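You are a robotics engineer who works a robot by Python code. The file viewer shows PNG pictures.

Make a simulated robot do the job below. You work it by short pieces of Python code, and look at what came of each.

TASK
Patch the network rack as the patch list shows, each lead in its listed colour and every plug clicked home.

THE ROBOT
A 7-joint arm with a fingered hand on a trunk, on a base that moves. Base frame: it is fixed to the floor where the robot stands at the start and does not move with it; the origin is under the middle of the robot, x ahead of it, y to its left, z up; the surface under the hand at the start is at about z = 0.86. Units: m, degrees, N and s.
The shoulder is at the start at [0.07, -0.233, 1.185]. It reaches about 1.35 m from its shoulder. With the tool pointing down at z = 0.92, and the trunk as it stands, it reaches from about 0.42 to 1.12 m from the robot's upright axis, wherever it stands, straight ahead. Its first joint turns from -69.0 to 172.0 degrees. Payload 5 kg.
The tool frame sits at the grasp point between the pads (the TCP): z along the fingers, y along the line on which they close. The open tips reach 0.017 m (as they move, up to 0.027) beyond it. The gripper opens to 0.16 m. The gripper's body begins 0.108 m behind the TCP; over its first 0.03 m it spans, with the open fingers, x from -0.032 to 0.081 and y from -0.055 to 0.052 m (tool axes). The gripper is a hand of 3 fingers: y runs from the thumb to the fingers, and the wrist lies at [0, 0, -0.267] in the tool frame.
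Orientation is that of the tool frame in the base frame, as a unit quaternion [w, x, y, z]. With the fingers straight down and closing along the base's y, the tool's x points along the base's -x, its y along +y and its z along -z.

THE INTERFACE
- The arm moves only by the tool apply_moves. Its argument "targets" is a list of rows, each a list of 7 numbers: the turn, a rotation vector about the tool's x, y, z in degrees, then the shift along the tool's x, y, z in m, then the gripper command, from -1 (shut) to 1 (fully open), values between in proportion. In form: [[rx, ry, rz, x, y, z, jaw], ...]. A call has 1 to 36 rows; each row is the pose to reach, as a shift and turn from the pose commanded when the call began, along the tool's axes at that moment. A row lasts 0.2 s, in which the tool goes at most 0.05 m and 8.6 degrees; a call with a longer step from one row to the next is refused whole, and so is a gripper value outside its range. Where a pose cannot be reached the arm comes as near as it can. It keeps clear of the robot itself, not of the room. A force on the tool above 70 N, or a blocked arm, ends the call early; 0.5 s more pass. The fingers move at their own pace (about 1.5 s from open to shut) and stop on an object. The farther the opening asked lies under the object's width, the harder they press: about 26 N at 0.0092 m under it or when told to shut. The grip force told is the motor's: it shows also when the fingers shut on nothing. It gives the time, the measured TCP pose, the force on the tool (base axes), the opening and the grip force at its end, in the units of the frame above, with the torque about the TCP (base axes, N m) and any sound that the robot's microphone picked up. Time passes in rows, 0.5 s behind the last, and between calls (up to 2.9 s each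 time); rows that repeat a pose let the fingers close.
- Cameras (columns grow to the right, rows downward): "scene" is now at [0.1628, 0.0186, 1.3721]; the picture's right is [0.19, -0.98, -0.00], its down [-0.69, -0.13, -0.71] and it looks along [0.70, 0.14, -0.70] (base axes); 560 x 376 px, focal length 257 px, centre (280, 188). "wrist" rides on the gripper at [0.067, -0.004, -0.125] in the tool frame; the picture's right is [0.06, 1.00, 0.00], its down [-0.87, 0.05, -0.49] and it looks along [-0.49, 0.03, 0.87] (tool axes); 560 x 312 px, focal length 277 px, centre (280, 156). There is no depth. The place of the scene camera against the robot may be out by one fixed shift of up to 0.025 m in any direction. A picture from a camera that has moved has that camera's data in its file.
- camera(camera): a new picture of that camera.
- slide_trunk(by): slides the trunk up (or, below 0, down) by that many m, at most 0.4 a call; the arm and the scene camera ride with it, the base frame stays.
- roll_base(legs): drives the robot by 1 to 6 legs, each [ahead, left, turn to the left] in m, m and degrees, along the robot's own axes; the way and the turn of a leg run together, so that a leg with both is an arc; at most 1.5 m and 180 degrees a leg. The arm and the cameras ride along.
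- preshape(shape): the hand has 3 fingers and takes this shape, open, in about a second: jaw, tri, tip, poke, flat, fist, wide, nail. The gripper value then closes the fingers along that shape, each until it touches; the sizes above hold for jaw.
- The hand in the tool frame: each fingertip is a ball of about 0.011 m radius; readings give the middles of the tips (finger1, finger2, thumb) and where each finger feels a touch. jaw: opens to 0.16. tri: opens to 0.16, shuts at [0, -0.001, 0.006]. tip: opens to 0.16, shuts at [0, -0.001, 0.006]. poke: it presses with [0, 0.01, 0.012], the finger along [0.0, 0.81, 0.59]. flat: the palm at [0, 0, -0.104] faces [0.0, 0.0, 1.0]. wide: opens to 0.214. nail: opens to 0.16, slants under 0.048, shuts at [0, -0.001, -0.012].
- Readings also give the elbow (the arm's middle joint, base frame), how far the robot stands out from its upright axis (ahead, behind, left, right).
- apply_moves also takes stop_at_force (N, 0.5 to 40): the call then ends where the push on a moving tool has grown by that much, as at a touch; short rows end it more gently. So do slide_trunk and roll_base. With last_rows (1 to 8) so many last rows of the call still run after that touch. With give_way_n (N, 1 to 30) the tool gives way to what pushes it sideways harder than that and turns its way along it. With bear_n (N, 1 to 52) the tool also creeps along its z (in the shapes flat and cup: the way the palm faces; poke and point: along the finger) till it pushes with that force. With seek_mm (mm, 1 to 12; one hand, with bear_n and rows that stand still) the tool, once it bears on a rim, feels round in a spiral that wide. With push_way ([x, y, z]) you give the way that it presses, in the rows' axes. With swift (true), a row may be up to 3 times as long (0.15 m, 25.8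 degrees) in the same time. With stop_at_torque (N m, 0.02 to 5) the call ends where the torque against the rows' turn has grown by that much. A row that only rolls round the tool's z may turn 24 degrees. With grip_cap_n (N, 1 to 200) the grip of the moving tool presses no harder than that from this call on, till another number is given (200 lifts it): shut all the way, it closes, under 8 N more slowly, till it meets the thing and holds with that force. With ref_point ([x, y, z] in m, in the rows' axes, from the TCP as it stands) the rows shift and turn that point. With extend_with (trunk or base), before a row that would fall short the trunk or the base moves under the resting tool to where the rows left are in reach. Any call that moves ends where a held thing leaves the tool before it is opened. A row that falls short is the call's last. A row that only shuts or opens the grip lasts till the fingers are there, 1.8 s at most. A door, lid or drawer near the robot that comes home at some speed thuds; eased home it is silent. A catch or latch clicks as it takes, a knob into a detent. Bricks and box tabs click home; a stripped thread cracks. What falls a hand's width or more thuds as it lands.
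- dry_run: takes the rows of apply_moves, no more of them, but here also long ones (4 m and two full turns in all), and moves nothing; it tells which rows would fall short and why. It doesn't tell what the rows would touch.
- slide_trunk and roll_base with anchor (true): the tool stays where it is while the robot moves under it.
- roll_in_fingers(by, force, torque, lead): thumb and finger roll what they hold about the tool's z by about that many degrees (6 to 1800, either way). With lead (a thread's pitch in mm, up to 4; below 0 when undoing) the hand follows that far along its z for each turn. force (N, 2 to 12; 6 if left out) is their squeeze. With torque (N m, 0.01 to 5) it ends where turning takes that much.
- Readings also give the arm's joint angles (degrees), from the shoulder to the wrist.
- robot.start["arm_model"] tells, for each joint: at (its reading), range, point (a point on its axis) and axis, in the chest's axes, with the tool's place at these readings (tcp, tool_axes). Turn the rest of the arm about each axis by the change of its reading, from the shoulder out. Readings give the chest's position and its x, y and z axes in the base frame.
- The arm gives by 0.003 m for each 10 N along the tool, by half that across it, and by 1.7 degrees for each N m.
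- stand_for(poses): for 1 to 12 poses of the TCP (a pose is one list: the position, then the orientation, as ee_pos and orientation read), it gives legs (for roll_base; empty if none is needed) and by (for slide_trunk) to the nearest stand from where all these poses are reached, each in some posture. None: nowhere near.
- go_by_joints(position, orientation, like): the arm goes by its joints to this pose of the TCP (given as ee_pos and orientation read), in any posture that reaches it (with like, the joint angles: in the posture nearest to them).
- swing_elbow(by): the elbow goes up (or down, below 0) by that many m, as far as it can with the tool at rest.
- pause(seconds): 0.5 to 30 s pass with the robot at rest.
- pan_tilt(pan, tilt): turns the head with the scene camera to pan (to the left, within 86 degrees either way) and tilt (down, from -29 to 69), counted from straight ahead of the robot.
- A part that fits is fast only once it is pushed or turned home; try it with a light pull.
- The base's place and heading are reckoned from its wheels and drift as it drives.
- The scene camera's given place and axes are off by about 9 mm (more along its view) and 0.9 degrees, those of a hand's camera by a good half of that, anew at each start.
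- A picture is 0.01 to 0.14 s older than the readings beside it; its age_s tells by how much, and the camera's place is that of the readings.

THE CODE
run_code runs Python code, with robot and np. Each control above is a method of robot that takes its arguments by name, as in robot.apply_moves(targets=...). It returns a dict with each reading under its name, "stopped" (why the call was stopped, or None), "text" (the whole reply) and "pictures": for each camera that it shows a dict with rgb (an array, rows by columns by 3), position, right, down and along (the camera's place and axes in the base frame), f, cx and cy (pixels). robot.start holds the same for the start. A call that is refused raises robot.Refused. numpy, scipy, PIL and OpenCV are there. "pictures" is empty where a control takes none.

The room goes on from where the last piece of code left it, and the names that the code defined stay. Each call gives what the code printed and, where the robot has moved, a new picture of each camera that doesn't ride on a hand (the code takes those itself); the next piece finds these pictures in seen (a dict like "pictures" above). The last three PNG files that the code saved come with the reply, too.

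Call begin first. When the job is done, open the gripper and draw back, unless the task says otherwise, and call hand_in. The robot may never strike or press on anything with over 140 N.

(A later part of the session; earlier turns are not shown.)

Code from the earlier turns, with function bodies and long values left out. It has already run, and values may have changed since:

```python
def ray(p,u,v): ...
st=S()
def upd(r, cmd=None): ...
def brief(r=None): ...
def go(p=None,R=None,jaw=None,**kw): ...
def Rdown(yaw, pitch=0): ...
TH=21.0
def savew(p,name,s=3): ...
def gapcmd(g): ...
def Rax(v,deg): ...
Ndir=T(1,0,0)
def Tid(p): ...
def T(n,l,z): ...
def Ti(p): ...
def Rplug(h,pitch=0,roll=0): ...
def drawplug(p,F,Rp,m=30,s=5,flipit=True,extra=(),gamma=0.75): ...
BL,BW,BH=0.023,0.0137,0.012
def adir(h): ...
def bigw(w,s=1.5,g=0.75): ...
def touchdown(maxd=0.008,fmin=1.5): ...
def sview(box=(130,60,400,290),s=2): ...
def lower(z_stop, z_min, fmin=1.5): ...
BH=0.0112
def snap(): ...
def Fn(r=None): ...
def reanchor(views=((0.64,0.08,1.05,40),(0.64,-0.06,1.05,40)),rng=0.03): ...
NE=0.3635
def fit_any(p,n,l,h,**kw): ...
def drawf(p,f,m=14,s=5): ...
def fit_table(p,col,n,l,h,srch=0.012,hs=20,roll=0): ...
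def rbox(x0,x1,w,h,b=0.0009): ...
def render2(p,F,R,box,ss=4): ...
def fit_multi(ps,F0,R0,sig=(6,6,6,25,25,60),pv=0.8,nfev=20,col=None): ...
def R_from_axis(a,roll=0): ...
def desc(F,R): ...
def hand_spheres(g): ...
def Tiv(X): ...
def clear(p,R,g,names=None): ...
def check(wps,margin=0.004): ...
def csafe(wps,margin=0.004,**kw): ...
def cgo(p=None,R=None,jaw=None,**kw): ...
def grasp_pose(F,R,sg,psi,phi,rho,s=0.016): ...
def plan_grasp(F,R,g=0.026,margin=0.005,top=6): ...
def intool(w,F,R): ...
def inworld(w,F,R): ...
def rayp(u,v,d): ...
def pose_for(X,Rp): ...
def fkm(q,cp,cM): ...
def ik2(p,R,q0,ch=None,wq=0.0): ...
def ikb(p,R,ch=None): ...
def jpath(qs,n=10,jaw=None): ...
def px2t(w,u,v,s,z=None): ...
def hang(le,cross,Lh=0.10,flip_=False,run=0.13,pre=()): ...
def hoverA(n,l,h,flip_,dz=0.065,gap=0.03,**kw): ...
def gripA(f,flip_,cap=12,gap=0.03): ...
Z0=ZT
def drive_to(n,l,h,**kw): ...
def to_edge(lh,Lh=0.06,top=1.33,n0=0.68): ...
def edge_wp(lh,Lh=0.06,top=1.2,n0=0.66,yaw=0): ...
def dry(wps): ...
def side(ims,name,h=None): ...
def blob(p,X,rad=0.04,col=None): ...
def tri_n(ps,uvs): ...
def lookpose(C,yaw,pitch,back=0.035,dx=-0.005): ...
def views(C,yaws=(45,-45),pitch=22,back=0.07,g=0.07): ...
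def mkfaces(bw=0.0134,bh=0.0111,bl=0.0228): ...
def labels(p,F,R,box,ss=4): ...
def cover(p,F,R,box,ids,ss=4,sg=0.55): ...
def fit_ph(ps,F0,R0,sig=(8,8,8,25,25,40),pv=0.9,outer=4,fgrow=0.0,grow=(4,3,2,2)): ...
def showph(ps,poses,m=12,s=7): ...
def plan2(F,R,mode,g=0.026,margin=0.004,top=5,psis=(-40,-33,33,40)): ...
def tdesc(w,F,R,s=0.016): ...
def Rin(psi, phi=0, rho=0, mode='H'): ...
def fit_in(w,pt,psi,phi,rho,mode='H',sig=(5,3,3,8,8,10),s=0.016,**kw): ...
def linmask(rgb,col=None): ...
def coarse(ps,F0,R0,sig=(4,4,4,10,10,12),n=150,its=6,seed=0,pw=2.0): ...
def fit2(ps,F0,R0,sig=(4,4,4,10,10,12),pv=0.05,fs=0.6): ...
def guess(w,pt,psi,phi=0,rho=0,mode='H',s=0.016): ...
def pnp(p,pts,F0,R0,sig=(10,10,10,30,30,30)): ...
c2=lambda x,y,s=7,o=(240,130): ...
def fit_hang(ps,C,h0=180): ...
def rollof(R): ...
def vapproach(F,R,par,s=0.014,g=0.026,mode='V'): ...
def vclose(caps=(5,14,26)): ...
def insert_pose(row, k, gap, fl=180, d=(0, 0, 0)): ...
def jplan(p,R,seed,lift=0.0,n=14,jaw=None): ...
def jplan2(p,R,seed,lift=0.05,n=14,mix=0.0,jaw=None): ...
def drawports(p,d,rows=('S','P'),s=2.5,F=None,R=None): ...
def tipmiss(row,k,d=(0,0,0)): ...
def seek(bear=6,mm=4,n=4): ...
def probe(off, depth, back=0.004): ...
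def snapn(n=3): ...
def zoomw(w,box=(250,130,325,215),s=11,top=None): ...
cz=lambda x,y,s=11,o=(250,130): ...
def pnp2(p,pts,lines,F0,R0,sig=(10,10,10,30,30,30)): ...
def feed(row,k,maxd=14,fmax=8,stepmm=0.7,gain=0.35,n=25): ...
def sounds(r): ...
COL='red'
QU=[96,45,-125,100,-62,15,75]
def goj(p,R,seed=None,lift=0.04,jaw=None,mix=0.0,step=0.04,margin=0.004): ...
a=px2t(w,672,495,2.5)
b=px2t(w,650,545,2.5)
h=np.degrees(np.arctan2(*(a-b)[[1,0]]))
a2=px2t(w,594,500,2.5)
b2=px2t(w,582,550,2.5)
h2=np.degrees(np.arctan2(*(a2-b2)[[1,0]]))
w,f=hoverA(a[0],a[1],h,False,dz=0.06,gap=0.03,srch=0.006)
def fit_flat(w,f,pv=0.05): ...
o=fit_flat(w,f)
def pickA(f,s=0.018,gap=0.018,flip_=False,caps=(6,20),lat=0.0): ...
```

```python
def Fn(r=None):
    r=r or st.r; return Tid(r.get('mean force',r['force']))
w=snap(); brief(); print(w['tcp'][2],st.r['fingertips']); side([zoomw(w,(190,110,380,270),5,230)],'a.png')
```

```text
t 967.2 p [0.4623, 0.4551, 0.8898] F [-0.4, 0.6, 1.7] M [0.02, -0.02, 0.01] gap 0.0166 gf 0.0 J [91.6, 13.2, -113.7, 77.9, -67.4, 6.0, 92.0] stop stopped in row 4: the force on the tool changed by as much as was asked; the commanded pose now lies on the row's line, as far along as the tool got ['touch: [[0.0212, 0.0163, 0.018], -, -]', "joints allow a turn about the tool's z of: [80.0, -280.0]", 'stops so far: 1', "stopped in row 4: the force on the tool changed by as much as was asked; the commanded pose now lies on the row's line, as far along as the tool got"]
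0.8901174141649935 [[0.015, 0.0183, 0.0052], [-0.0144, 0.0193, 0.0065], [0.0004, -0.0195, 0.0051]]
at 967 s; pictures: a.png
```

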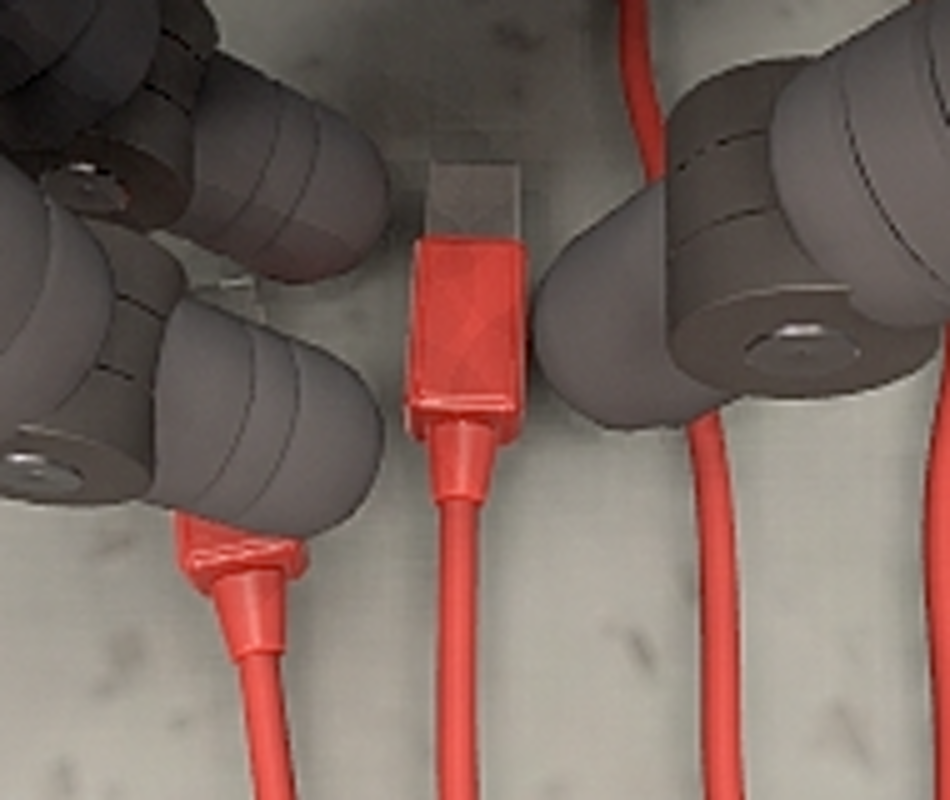

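```python
go(st.p-[0,0,0.001],jaw=gapcmd(0.06),hold=5); print(Fn()); go(st.p+[0,0,0.012],hold=2); go(jaw=gapcmd(0.02),hold=3); w=snap()
f=fit_table(w,COL,*f[:3],srch=0.004,hs=10); print(f); side([zoomw(w,(170,110,380,290),4,230)],'a.png')
```

```text
[-0.128  -0.1119  0.19  ]
(0.6466, 0.2739, -23.9, 965.8, 0)
at 971 s; pictures: scene, a.png
```

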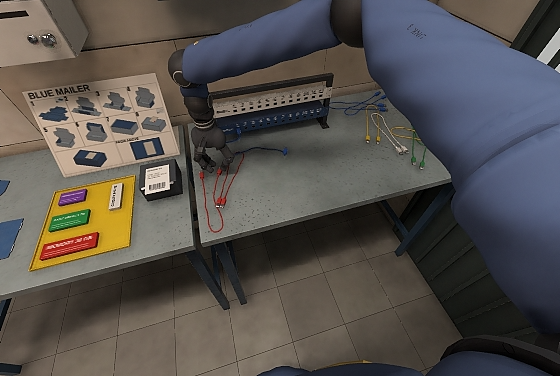

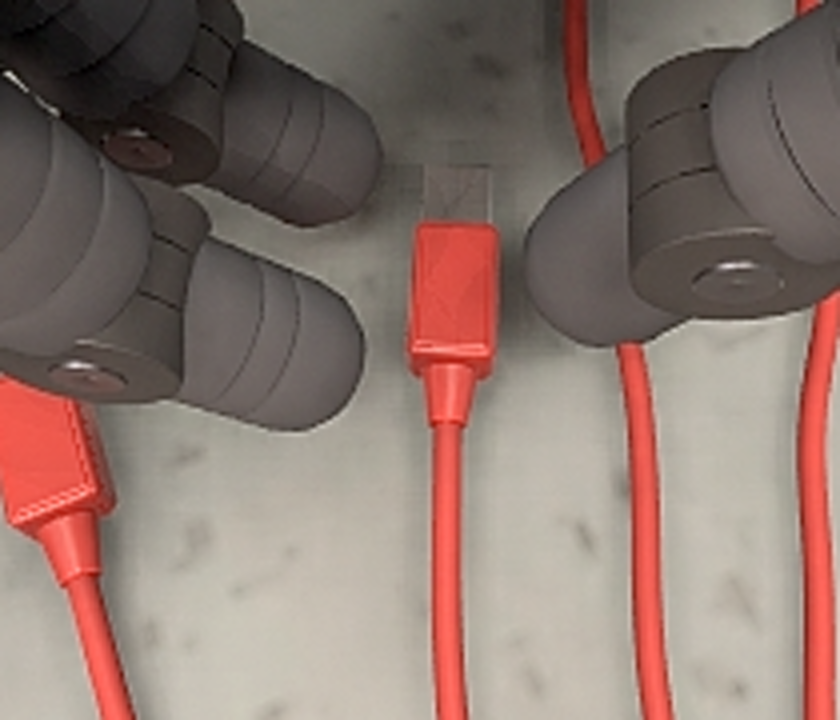

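```python
w,(Fh,Rh)=pickA(f,s=0.018,gap=0.017)
```

```text
corr [-1.1  0.8  0. ] (0.6461, 0.2749, -23.8, 873.2, 0)
down z 0.8799 off [-1.   0.2  0. ] [-0.2  0.5  1.6] [False, True, True]
6 0.0083 6.6 [ 11.6  14.5 -16.9] [[12.0, 4.0, 11.0], [-14.0, 6.0, 5.0], [-1.0, -9.0, 9.0]]
20 0.0082 20.2 [  9.9  14.5 -15.5] [[12.0, 3.0, 10.0], [-14.0, 7.0, 6.0], [-1.0, -7.0, 5.0]]
393 pt [-1.4  0.1 14. ] psi 90 phi -8 rho -5 mode H
at 981 s; pictures: scene, a.png
```

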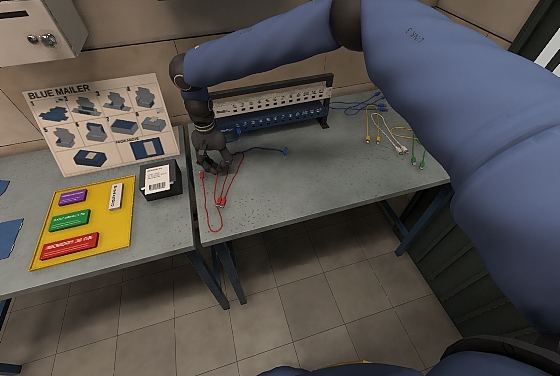

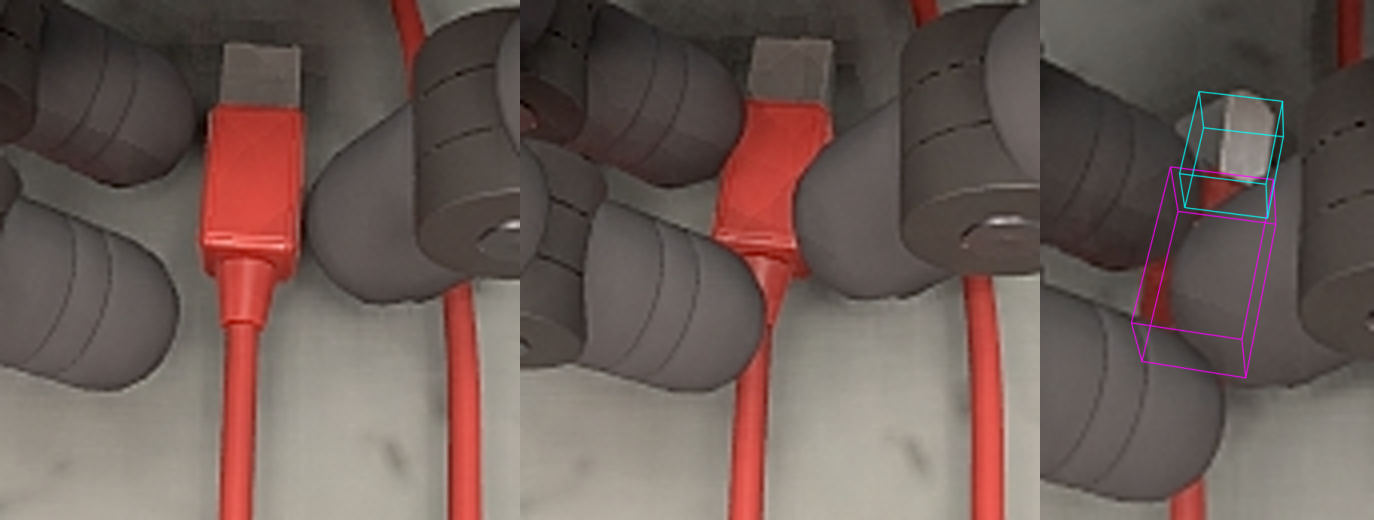

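```python
brief(); print(st.r['fingertips']); w0=snap()
go(st.p-[0,0,0.008],step=0.002,stop_at_force=3,hold=2); print(st.pm[2]); go(jaw=gapcmd(0.03),hold=5); go(st.p+[0,0,0.02],hold=2); w=snap(); f=fit_any(w,*f[:3],srch=0.009)
side([zoomw(w0,(220,120,350,250),5,230),zoomw(w,(170,110,380,290),4,230)],'a.png')
```

```text
t 981.3 p [0.4606, 0.4556, 0.8923] F [-0.2, -0.5, -0.3] M [-0.02, -0.03, -0.01] gap 0.0046 gf 20.0 J [91.6, 13.4, -113.1, 78.6, -67.9, 5.2, 90.9] stop None ['mean force: [0.07, -0.39, -0.07]', 'touch: [[0.0097, 0.0025, 0.0149], [-0.011, 0.0059, 0.015], [0.0004, -0.0046, 0.0108]]', "joints allow a turn about the tool's z of: [90.0, -280.0]", 'stops so far: 1']
[[0.0152, 0.0061, 0.0038], [-0.0154, 0.0098, 0.0059], [0.0, -0.0095, 0.0018]]
STOPPED: stopped in row 5: the force on the tool changed by as much as was asked; the commanded pose now lies on the row's line, as far along as the tool got
0.8863
flat (0.6478, 0.2712, -22.3, 936.6, 0) side (0.6469, 0.2721, -21.3, 836.5, 90)
at 986 s; pictures: scene, a.png
```

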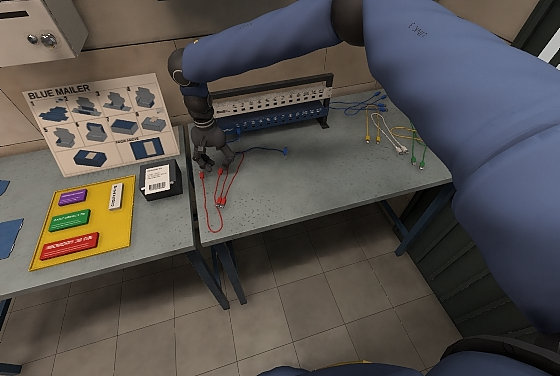

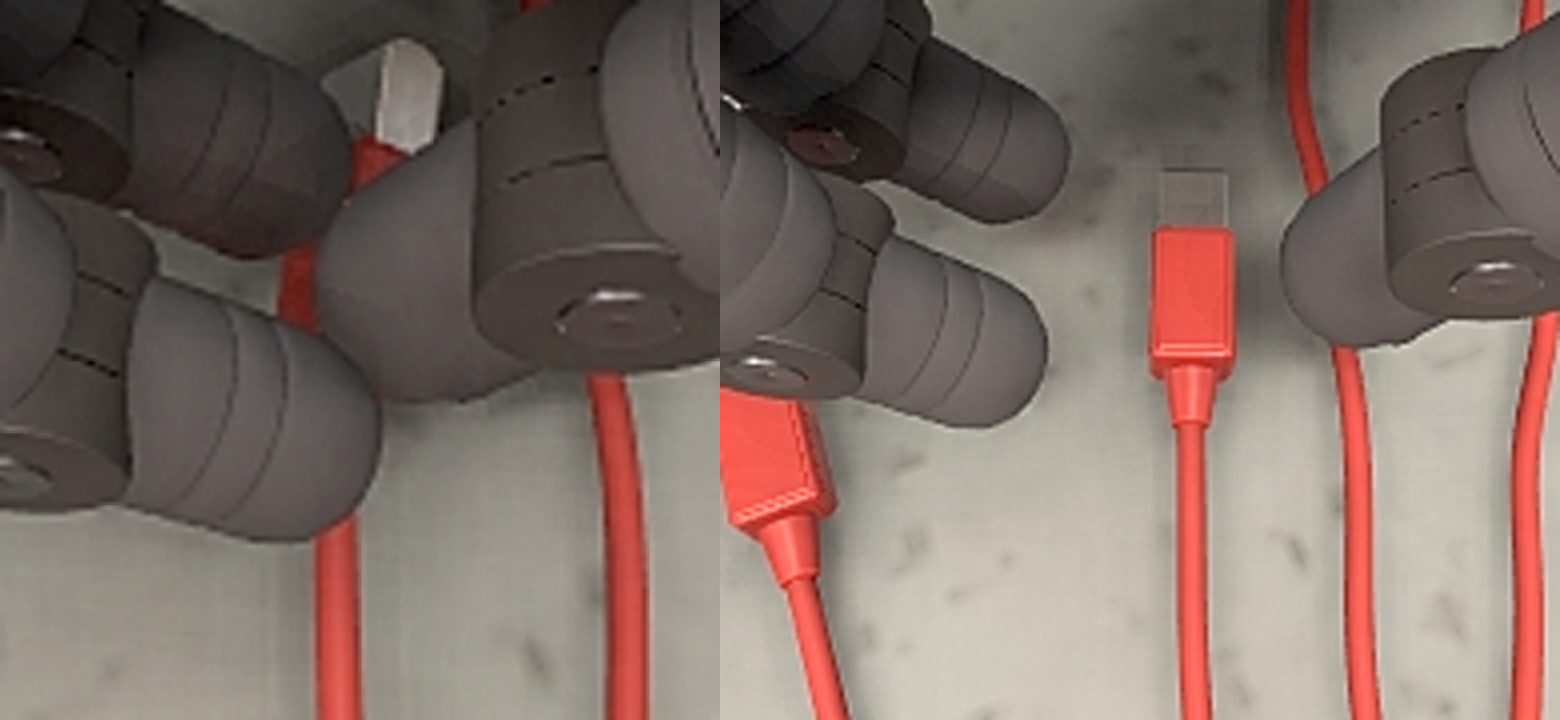

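```python
def carrygrip(f,flip_=True,gap=0.02,cap=10):
    yaw=f[2]+180 if flip_ else f[2]; R=Rdown(TH+yaw); s=0.0115; tgt=lambda g: T(g[0],g[1],0)-adir(g[2])*s
    cgo(tgt(f)+[0,0,Z0+0.036],R,jaw=gapcmd(gap),hold=3); w=snap(); g=fit_table(w,COL,*f[:3],srch=0.003,hs=0,roll=f[4])
    dlt=tgt(g)-w['tcp']; dlt[2]=0; print('corr',(Tid(dlt)*1000).round(1),g)
    if np.linalg.norm(dlt)<0.007: go(st.p+dlt)
    st.p=st.p+[0,0,w['tcp'][2]-st.p[2]]
    lower(Z0+0.022,Z0+0.013); w1=snap(); z=w1['tcp'][2]; print('down z %.4f'%z,Fn().round(1),[t is not None for t in (st.r.get('touch') or [])])
    if z>Z0+0.0225:
        side([zoomw(w1,(190,110,380,270),5,230)],'a.png'); raise RuntimeError('stands on something')
    r=go(jaw=-1,hold=5,grip_cap_n=cap)
    r=go(st.p+[0,0,0.015],step=0.005,hold=3); w=snap(); print('held',r['finger_gap'],r['gripper_force'],(np.array(r['fingertips'])[:,1]*1000).round(1),[None if t is None else (np.array(t)*1000).round().tolist() for t in r.get('touch') or []])
    return w1,w
go(st.p+[0,0,0.03]); csafe([(st.p,Rdown(TH+70),gapcmd(0.02)),(st.p,Rdown(TH+158),gapcmd(0.02))])
w1,w=carrygrip(f); side([zoomw(x,(210,120,360,270),4,230) for x in(w1,w)],'a.png'); brief()
```

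```text
corr [ 0.6 -4.6  0. ] (0.6478, 0.2696, -22.0, 898.3, 0)
down z 0.8808 [ 0.4 -0.1  2.1] []
held 0.0032 10.2 [13.2 10.6 -9.7] [[11.0, 9.0, 16.0], [-11.0, 8.0, 16.0], [-1.0, -2.0, 10.0]]
t 1003.3 p [0.4735, 0.4477, 0.8939] F [0.0, -0.4, -1.3] M [0.01, 0.02, -0.03] gap 0.0032 gf 10.2 J [98.5, 10.3, -126.7, 79.7, -56.6, 13.9, -85.8] stop None ['mean force: [0.13, 0.02, -0.22]', 'touch: [[0.0112, 0.0086, 0.0164], [-0.0114, 0.0083, 0.0164], [-0.0011, -0.0023, 0.0095]]', "joints allow a turn about the tool's z of: [270.0, -90.0]", 'stops so far: 1']
at 1003 s; pictures: scene, a.png
```

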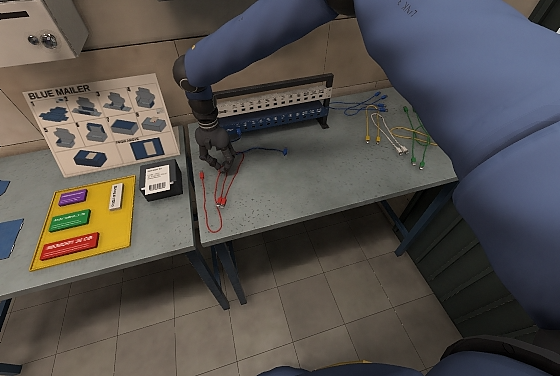

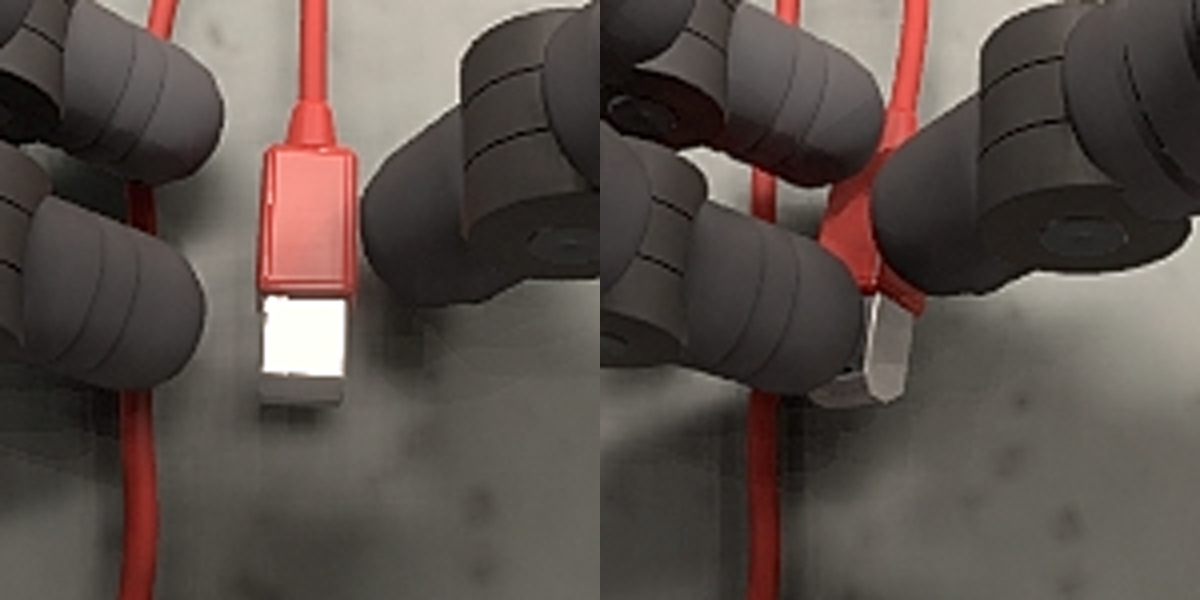

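```python
def hold_info(r=None):
    r=r or st.r; print('gap',r['finger_gap'],'F',r['gripper_force'],(np.array(r['fingertips'])[:,1]*1000).round(1),[None if t is None else (np.array(t)*1000).round().tolist() for t in r.get('touch') or []])
go(st.p+[0,0,0.03],step=0.01,hold=2); hold_info(); r=upd(robot.pause(seconds=6),(st.p,st.R)); hold_info(); w2=snap()
o=fit2([w2],*guess(w2,(0,1,15),-90,0,50,'H',s=0.0115),sig=(2,2,2,6,6,25)); print(round(o[2]),tdesc(w2,*o[:2],0.0115),desc(*o[:2]))
side([zoomw(x,(210,120,360,270),4,230) for x in(w,w2)]+[drawplug(w2,*o[:2],20,6)],'a.png')
```

```text
gap 0.0032 F 9.7 [13.2 10.6 -9.7] [[11.0, 9.0, 16.0], [-10.0, 8.0, 16.0], [-1.0, -2.0, 10.0]]
gap 0.0046 F 10.0 [ 12.2  11.2 -10.4] [[10.0, 9.0, 17.0], [-9.0, 9.0, 16.0], [-1.0, -4.0, 9.0]]
987 pt [-3.   1.  17.2] psi -85 phi 7 rho 19 mode H centre [0.6342 0.2724 0.9093] head -30 pitch -5 roll -162 h-axis [ 0.08  0.31 -0.95]
at 1010 s; pictures: scene, a.png
```

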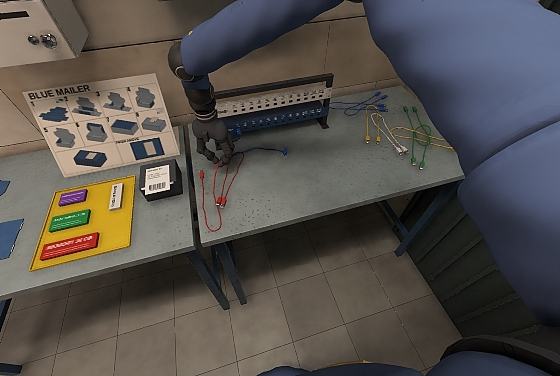

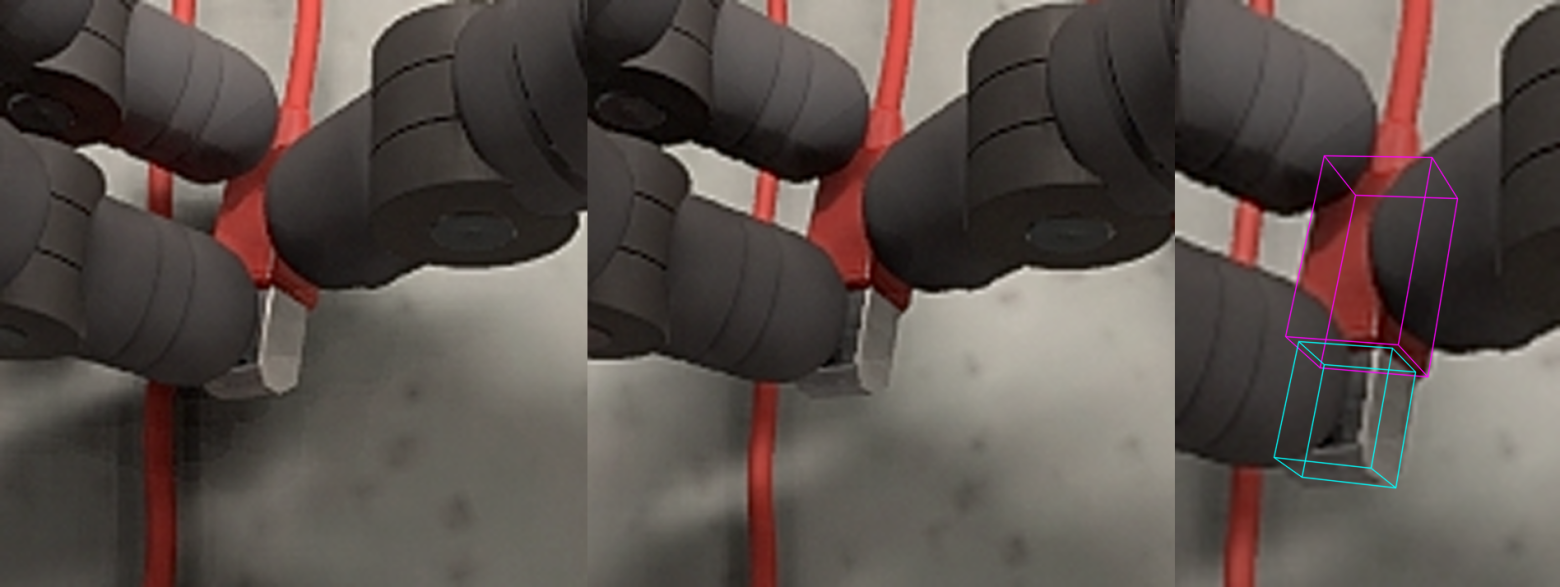

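```python
go([*st.p[:2],Z0+0.030],step=0.008); go(st.p-[0,0,0.006],step=0.002,stop_at_force=2.5,hold=2); print(st.pm[2]); go(jaw=gapcmd(0.026),hold=5); go(st.p+[0,0,0.05],hold=2)
r=upd(robot.preshape(shape='nail'),(st.p,st.R)); st.jaw=1
for g in (0.048,0.03,0.024): r=go(jaw=gapcmd(g),hold=4); print(g,r['finger_gap'],r['fingertips'])
w=snap(); f=fit_any(w,*f[:3],srch=0.012); savew(w,'a.png',2)
```

```text
0.8844
0.048 0.0486 [[0.0149, 0.0347, -0.0121], [-0.0151, 0.0345, -0.0122], [-0.0004, -0.0358, -0.0132]]
0.03 0.03 [[0.0148, 0.025, -0.0121], [-0.0143, 0.0264, -0.0116], [-0.0003, -0.0272, -0.014]]
0.024 0.0235 [[0.0152, 0.0233, -0.0107], [-0.016, 0.0219, -0.0115], [0.0002, -0.0242, -0.0133]]
flat (0.6478, 0.2673, -20.4, 611.6, 0) side (0.6485, 0.2671, -20.5, 535.0, 90)
at 1024 s; pictures: scene, a.png
```

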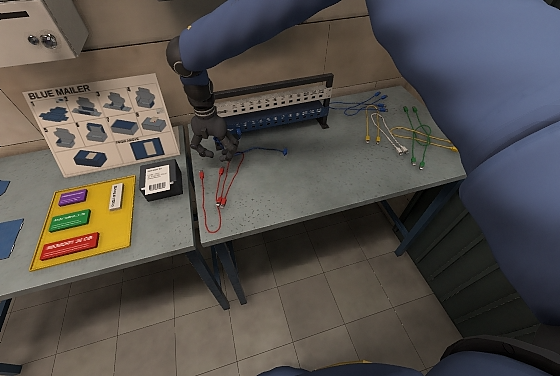

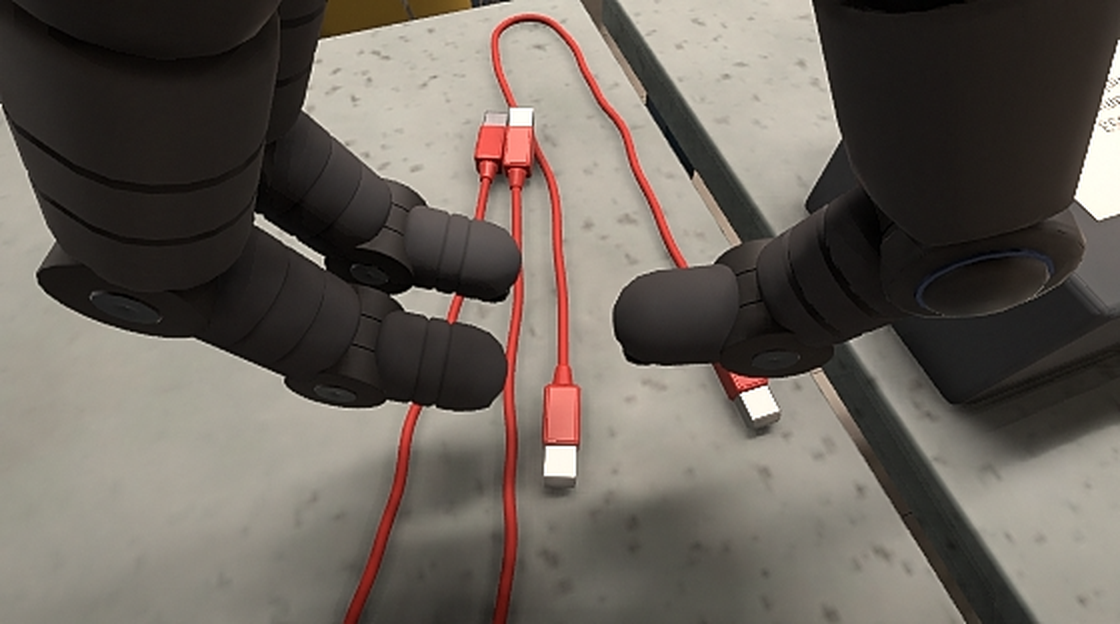

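```python
go(st.p+[0,0,0.01]); r=upd(robot.preshape(shape='jaw'),(st.p,st.R)); st.jaw=1
def carrygrip(f,flip_=True,gap=0.02,cap=7,press=3.5):
    yaw=f[2]+180 if flip_ else f[2]; R=Rdown(TH+yaw); s=0.0115; tgt=lambda g: T(g[0],g[1],0)-adir(g[2])*s
    if st.jaw>gapcmd(gap+0.02): go(jaw=gapcmd(gap),hold=1)
    cgo(tgt(f)+[0,0,Z0+0.036],R,jaw=gapcmd(gap),hold=3); w=snap(); g=fit_table(w,COL,*f[:3],srch=0.006,hs=0,roll=f[4]); f0=Fn()
    dlt=tgt(g)-w['tcp']; dlt[2]=0; print('corr',(Tid(dlt)*1000).round(1),g)
    if np.linalg.norm(dlt)<0.009: go(st.p+dlt)
    st.p=st.p+[0,0,w['tcp'][2]-st.p[2]]
    lower(Z0+0.022,Z0+0.013); touchdown(0.005,press); w1=snap(); z=w1['tcp'][2]; print('down z %.4f'%z,Fn().round(1),[None if t is None else (np.array(t)*1000).round().tolist() for t in st.r.get('touch') or []])
    if z>Z0+0.0225:
        side([zoomw(w1,(190,110,380,270),5,230)],'a.png'); raise RuntimeError('stands on something')
    r=go(jaw=-1,hold=7,grip_cap_n=cap); hold_info(); print(Fn().round(1),st.pm[2])
    r=go(st.p+[0,0,0.017],step=0.005,hold=3); w=snap(); hold_info()
    return w1,w
w1,w=carrygrip(f,gap=0.018); side([zoomw(x,(210,120,360,270),4,230) for x in(w1,w)],'a.png')
```

```text
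corr [-0.9  0.6  0. ] (0.6478, 0.2672, -21.1, 777.8, 0)
down z 0.8816 [-1.7 -0.5  5.8] []
gap 0.0087 F 6.7 [ 17.2  14.5 -14.9] [[13.0, 9.0, 9.0], [-11.0, 7.0, 8.0], [-1.0, -6.0, 9.0]]
[-1.9 -1.9  6.1] 0.881
STOPPED: stopped in row 7: the held thing left the tool; the commanded pose is now the measured one
gap 0.0 F 2.7 [ 9.4  8.3 -9.1] []
at 1039 s; pictures: scene, a.png
```

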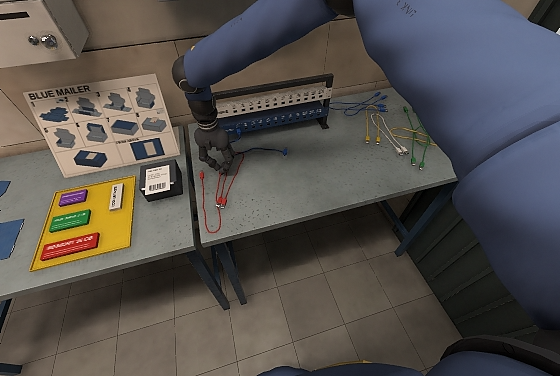

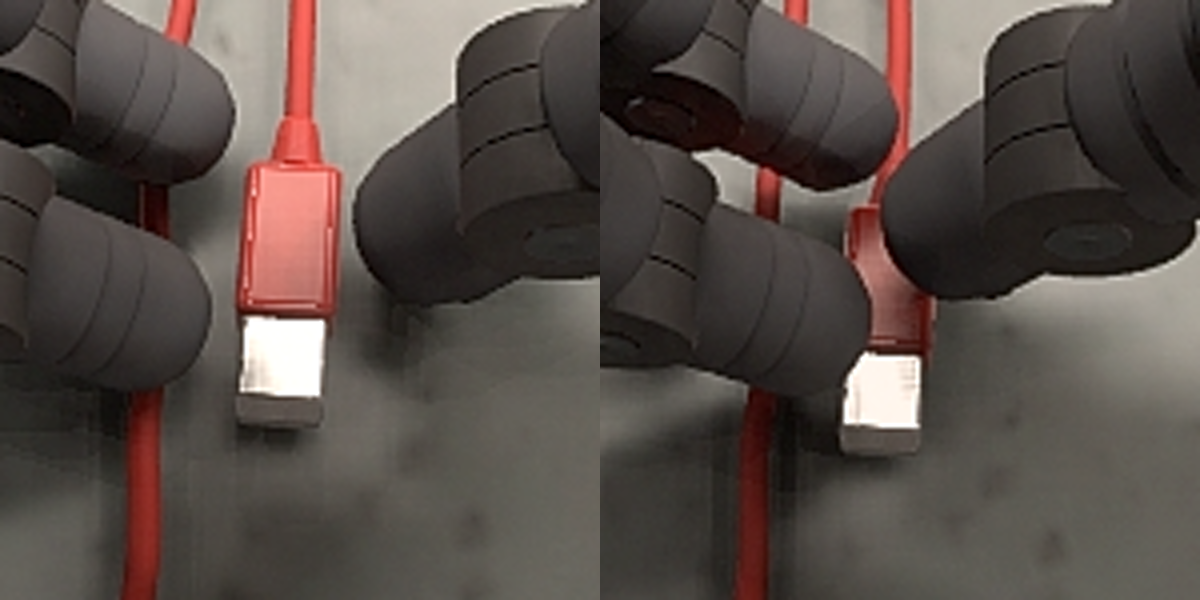

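```python
go(jaw=gapcmd(0.016),hold=4); lower(Z0+0.024,Z0+0.018,1.5); print(st.pm[2],Fn()); go(st.p-[0,0,0.001],jaw=gapcmd(0.05),hold=5); print(st.pm[2],Fn()); go(st.p+[0,0,0.018],hold=2); go(jaw=gapcmd(0.024),hold=3)
w=snap(); f=fit_any(w,*f[:3],srch=0.006); side([zoomw(w,(170,90,380,290),4,230)],'a.png')
```

```text
0.8811 [-0.3169 -0.5536  1.67  ]
0.8789 [-0.0838  0.1174  2.46  ]
flat (0.6485, 0.2673, -20.7, 868.8, 0) side (0.6494, 0.267, -20.9, 743.4, 90)
at 1049 s; pictures: scene, a.png
```

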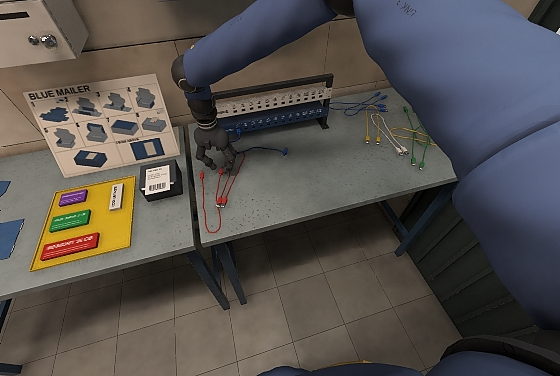

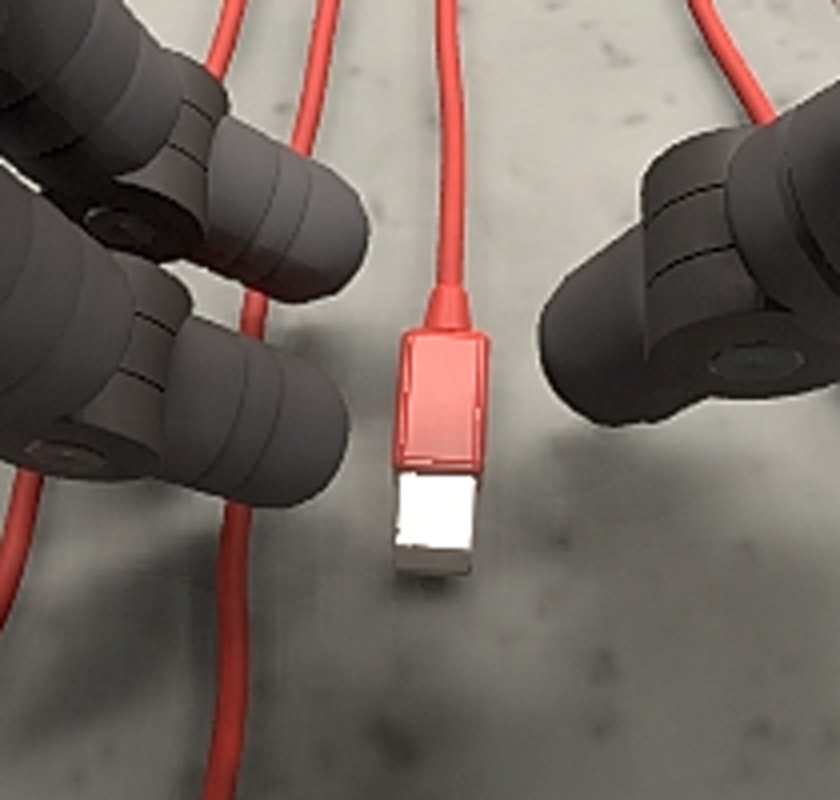

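```python
w1,w=carrygrip(f,gap=0.017,cap=9); side([zoomw(x,(210,120,360,270),4,230) for x in(w1,w)],'a.png')
```

```text
corr [-0.6  0.1  0. ] (0.6484, 0.2683, -20.6, 749.3, 0)
down z 0.8791 [-0.8  1.1  5.5] [None, None, [1.0, -22.0, 19.0]]
gap 0.0119 F 9.2 [ 14.  15. -17.] [[11.0, 6.0, 6.0], [-12.0, 8.0, 8.0], [-0.0, -12.0, 10.0]]
[-0.1  1.5  4.9] 0.8782
gap 0.0118 F 8.8 [ 14.  15. -17.] [[12.0, 6.0, 6.0], [-12.0, 7.0, 6.0], [-0.0, -8.0, 5.0]]
at 1060 s; pictures: scene, a.png
```

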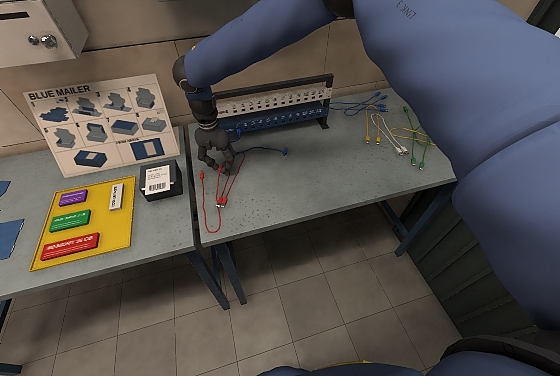

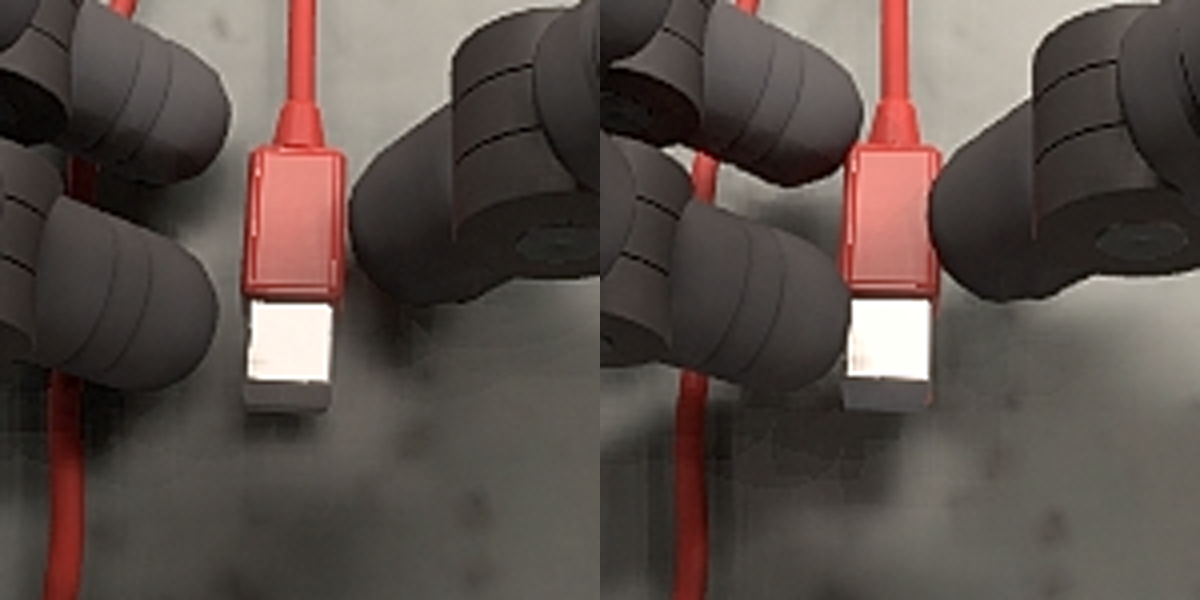

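```python
LH=-0.10
wp=edge_wp(LH,top=1.25,n0=0.63)[:-1]
Rroll=lambda a: Rax(Ndir,-a)*Rdown(TH)
print(Tid(Rroll(70).apply([0,0,1])))
wr=[(T(NE-0.06,LH,0.885),Rroll(35),-1),(T(NE-0.058,LH,0.87),Rroll(70),-1)]
t=dry(wp+wr); print(t[:300],check(wp+wr))
if t.startswith('every'):
    csafe(wp,step=0.025,margin=0.002); hold_info(); w=snap(); side([bigw(w),sview((150,60,450,300),2)],'a.png'); brief()
```

```text
[ 0.     -0.9397 -0.342 ]
would fall short: row 18, 19 (row 18: joint 3, 5 at its end (1 is at the shoulder); short by 0.003 m and 7.0 degrees; no clear posture reaches the last pose from here; it does with the base 0.071 m ahead and -0.071 to the left and the trunk moved by -0.3; it does with the tool turned by [17.0, 14.0, (0.028, 'table', 0)
at 1060 s; pictures: scene
```

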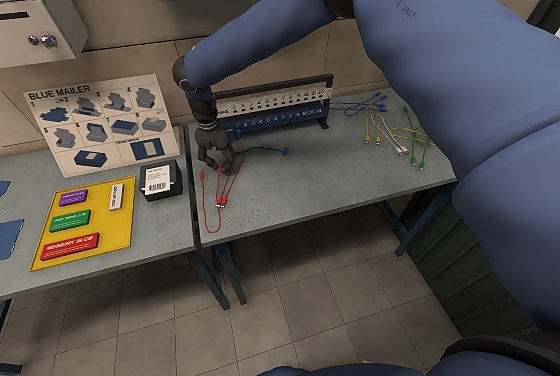

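```python
for LH in(0.0,0.1):
    wp=edge_wp(LH,top=1.25,n0=0.63)[:-1]
    for a in(-90,-110,-130):
        wr=[(T(NE-0.06,LH,0.885),Rroll(a/2),-1),(T(NE-0.06,LH,0.87),Rroll(a),-1)]
        print(LH,a,dry(wp+wr)[:260].split('\n')[0],check(wp+wr)); q,e,pts=ikb(wr[-1][0],wr[-1][1]); print('   ',q.round(),round(e,3),Ti(pts[3]).round(2))
```

```text
0.0 -90 every row is in reach (0.0064, 'table', 99)
    [ 19.  68. -61.  97. -21.  61.  28.] 0.0 [-0.04 -0.47  1.19]
0.0 -110 every row is in reach (0.004, 'table', 102)
    [ 17.  61. -66.  88.  11.  80.  49.] 0.0 [-0.03 -0.44  1.13]
0.0 -130 every row is in reach (0.004, 'table', 104)
    [  4.  47. -44.  80.  -0.  95.  48.] 0.0 [-0.08 -0.36  1.01]
0.1 -90 every row is in reach (0.0064, 'table', 99)
    [ 17.  62. -57. 102. -23.  51.  29.] 0.0 [-0.03 -0.44  1.14]
0.1 -110 every row is in reach (0.004, 'table', 102)
    [ 12.  54. -55.  92. -16.  70.  30.] 0.0 [-0.04 -0.4   1.07]
0.1 -130 every row is in reach (0.004, 'table', 104)
    [  8.  43. -49.  83.  -6.  88.  39.] 0.0 [-0.06 -0.33  0.99]
at 1060 s; pictures: scene
```

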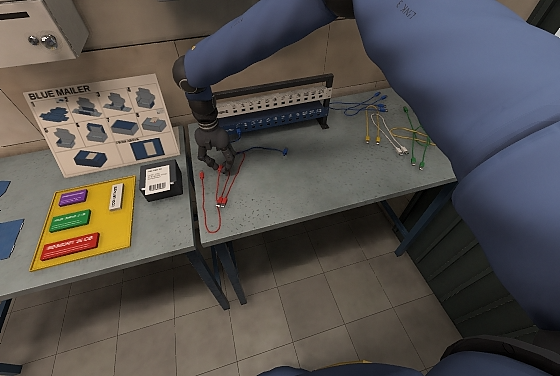

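```python
LH=-0.03
wp=edge_wp(LH,top=1.25,n0=0.63)[:-1]
Rroll=lambda a,pt=15: Rax(Ndir,-a)*Rdown(TH,pt)
wr=[(T(NE-0.06,LH,0.885),Rroll(-55),-1),(T(NE-0.06,LH,0.87),Rroll(-110),-1)]
t=dry(wp+wr); print(t[:100],check(wp+wr))
csafe(wp,step=0.025,margin=0.002); hold_info(); w=snap(); side([bigw(w),sview((150,60,450,300),2)],'a.png'); brief()
```

```text
every row is in reach
fingertips at the last pose, as now bent (base frame): [[0.253, 0.048, 0.886], (0.028, 'table', 0)
gap 0.011 F 9.7 [ 14.   15.2 -17.8] [[13.0, 7.0, 6.0], [-12.0, 8.0, 6.0], [-0.0, -8.0, 6.0]]
t 1074.5 p [0.2669, 0.0468, 0.8981] F [0.6, -0.4, 0.5] M [0.02, -0.03, 0.03] gap 0.011 gf 9.7 J [99.0, 54.7, -125.3, 130.9, -65.1, -13.9, 72.6] stop None ['mean force: [-0.44, 0.55, -0.64]', 'touch: [[0.0126, 0.0067, 0.0062], [-0.0123, 0.0078, 0.006], [-0.0002, -0.0082, 0.0062]]', "joints allow a turn about the tool's z of: [100.0, -240.0]", 'stops so far: 1']
at 1075 s; pictures: scene, a.png
```

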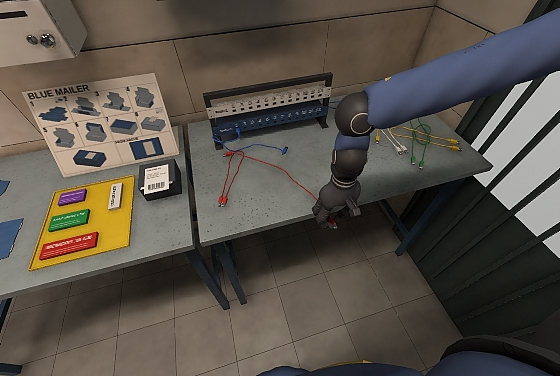

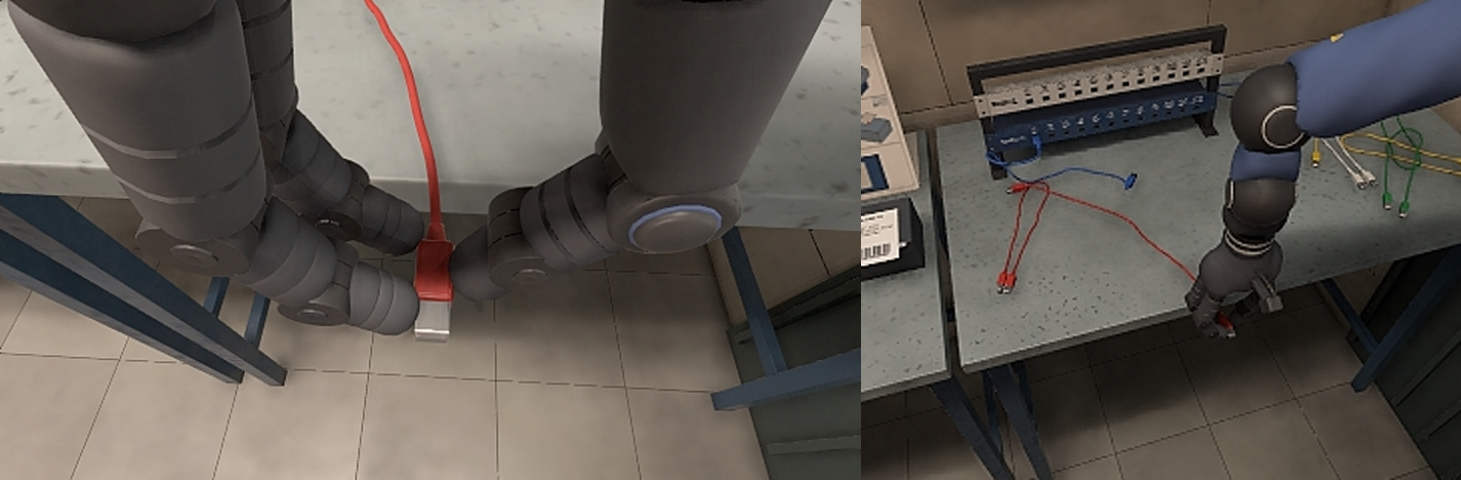

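```python
csafe(wr,step=0.02,ang=6,hold=3); hold_info(); wa=snap()
go(jaw=gapcmd(0.10),hold=6); wb=snap()
go(st.p-Ndir*0.025-st.R.apply([0,0,0.03]),step=0.012,hold=3); wc=snap()
side([bigw(x,1) for x in(wa,wb,wc)],'a.png'); brief()
```

```text
gap 0.0116 F 8.8 [ 15.   15.2 -16.6] [[12.0, 7.0, 6.0], [-12.0, 7.0, 7.0], [-1.0, -7.0, 5.0]]
t 1086.3 p [0.2461, 0.0123, 0.857] F [0.4, 0.6, -0.3] M [0.0, 0.01, 0.0] gap 0.1 gf 0.0 J [26.5, 64.3, -97.6, 88.4, 69.7, 63.2, 86.0] stop None ['mean force: [-0.26, 0.09, 0.05]', "joints allow a turn about the tool's z of: [170.0, -260.0]", 'stops so far: 1']
at 1087 s; pictures: scene, a.png
```

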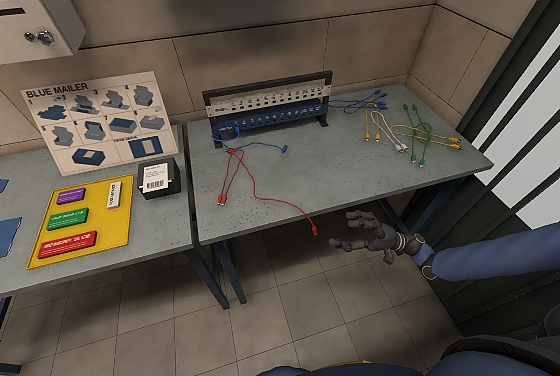

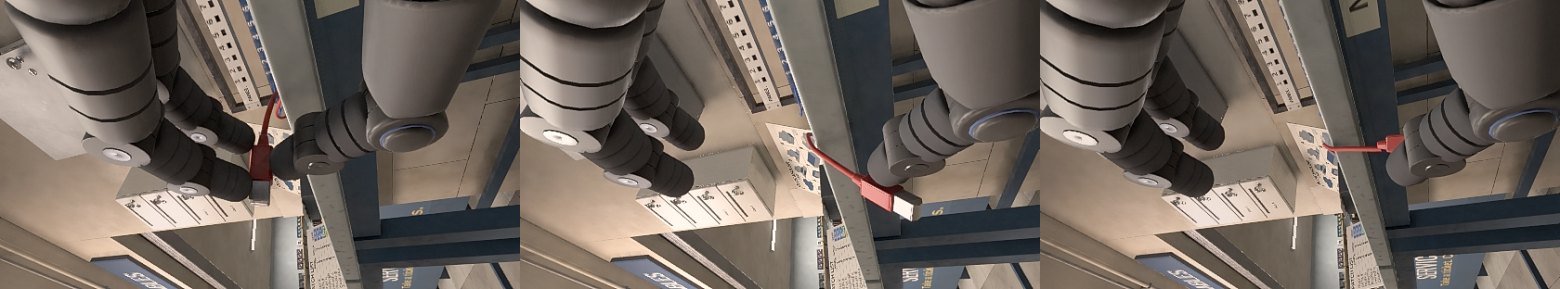

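```python
csafe([(T(NE-0.11,LH-0.04,0.90),Rroll(-70),gapcmd(0.07)),(T(NE-0.09,LH,0.92),Rdown(TH,20),gapcmd(0.07))],hold=3); w0=snap()
uv,_=blob(w0,T(0.325,LH+0.01,0.80),0.05); d_=ray(w0,*uv) if False else None
dv=w0['along']+w0['right']*(uv[0]-w0['cx'])/w0['f']+w0['down']*(uv[1]-w0['cy'])/w0['f']; C=w0['position']+dv*(0.326-Ti(w0['position'])[0])/Tid(dv)[0]; print(Ti(C))
V=[w0]+views(C,yaws=(40,-35)); o=fit_hang(V,C); F,R=o[:2]; C=F-R.apply([BL/2,0,0])
side(showph(V,o[4])+[bigw(V[0])],'a.png',420)
```

```text
[0.326  0.006  0.7965]
tri err [1.4, 0.8, 0.9] costs [(750, 39), (1001, -58), (1043, 47), (1353, -8)]
centre [0.3298 0.0079 0.7892] head -143 pitch -71 roll 165 h-axis [ 0.57  0.76 -0.31]
at 1104 s; pictures: scene, a.png
```

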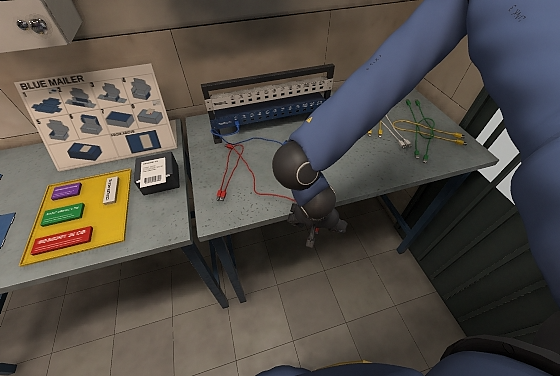

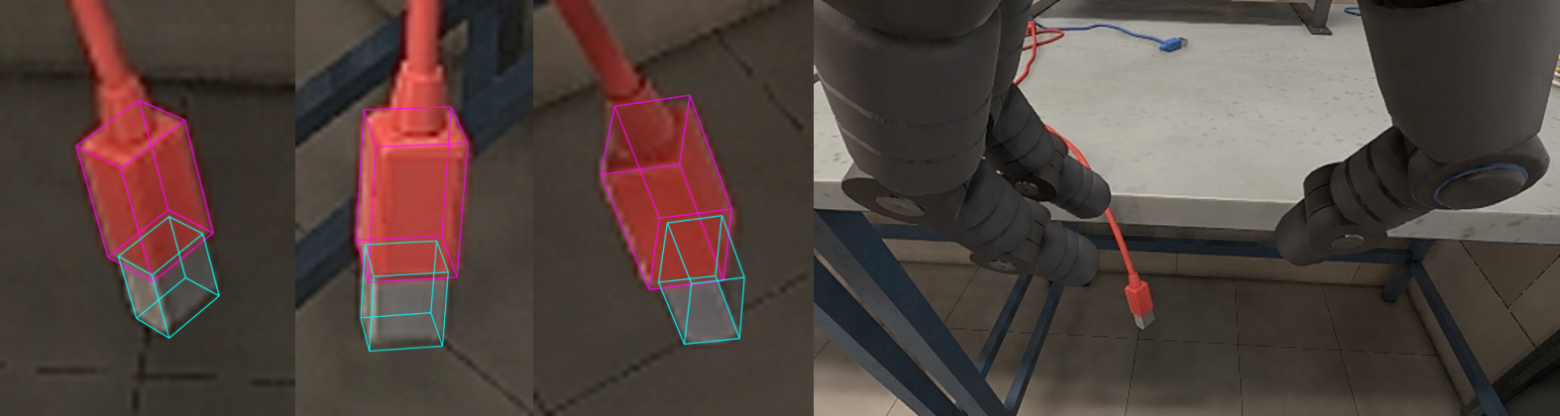

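```python
for psi in(-30,-35,-40):
    for phi in(0,5,10):
        print(psi,phi,[(rho,round(clear(*grasp_pose(F,R,sg,psi,phi,rho,0.015),0.024,['table'])[0]*1000,1)) for sg in(1,-1) for rho in(-10,-15,-20,-25) if Tid(grasp_pose(F,R,sg,psi,phi,rho)[1].apply([1,0,0]))[0]<0])
print([ (sg,Tid(grasp_pose(F,R,sg,-40,0,-15)[1].apply([1,0,0])).round(2),Tid(grasp_pose(F,R,sg,-40,0,-15)[1].apply([0,0,1])).round(2)) for sg in(1,-1)])
```

```text
-30 0 [(-10, -5.9), (-15, -1.2), (-20, 3.5), (-25, 7.7)]
-30 5 [(-10, -7.8), (-15, -3.5), (-20, 1.6), (-25, 6.6)]
-30 10 [(-10, -8.7), (-15, -4.4), (-20, 0.9), (-25, 5.6)]
-35 0 [(-10, -1.6), (-15, 3.0), (-20, 7.3), (-25, 11.5)]
-35 5 [(-10, -4.0), (-15, 0.8), (-20, 5.9), (-25, 10.6)]
-35 10 [(-10, -4.9), (-15, 0.0), (-20, 4.6), (-25, 9.5)]
-40 0 [(-10, 2.6), (-15, 7.0), (-20, 11.1), (-25, 14.8)]
-40 5 [(-10, 0.2), (-15, 5.1), (-20, 9.9), (-25, 14.2)]
-40 10 [(-10, -0.7), (-15, 3.9), (-20, 8.4), (-25, 13.4)]
[(1, array([-0.85,  0.18, -0.49]), array([ 0.39, -0.4 , -0.83])), (-1, array([ 0.53, -0.43, -0.73]), array([-0.77,  0.11, -0.62]))]
at 1104 s; pictures: none, as the robot has not moved
```

```python
PAR=(1,-35,0,-22); w,F2,R2=vapproach(F,R,PAR,s=0.015,g=0.024)
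```

```text
pre 413 [ 1.6 -1.  -1.3] pt [-2.2  2.1 43.4] psi -35 phi -1 rho 24 mode V
clear (0.007799060956438019, 'table')
at 484 pt [-0.3  0.5  7. ] psi -36 phi -1 rho 22 mode V
at 1108 s; pictures: scene, a.png
```

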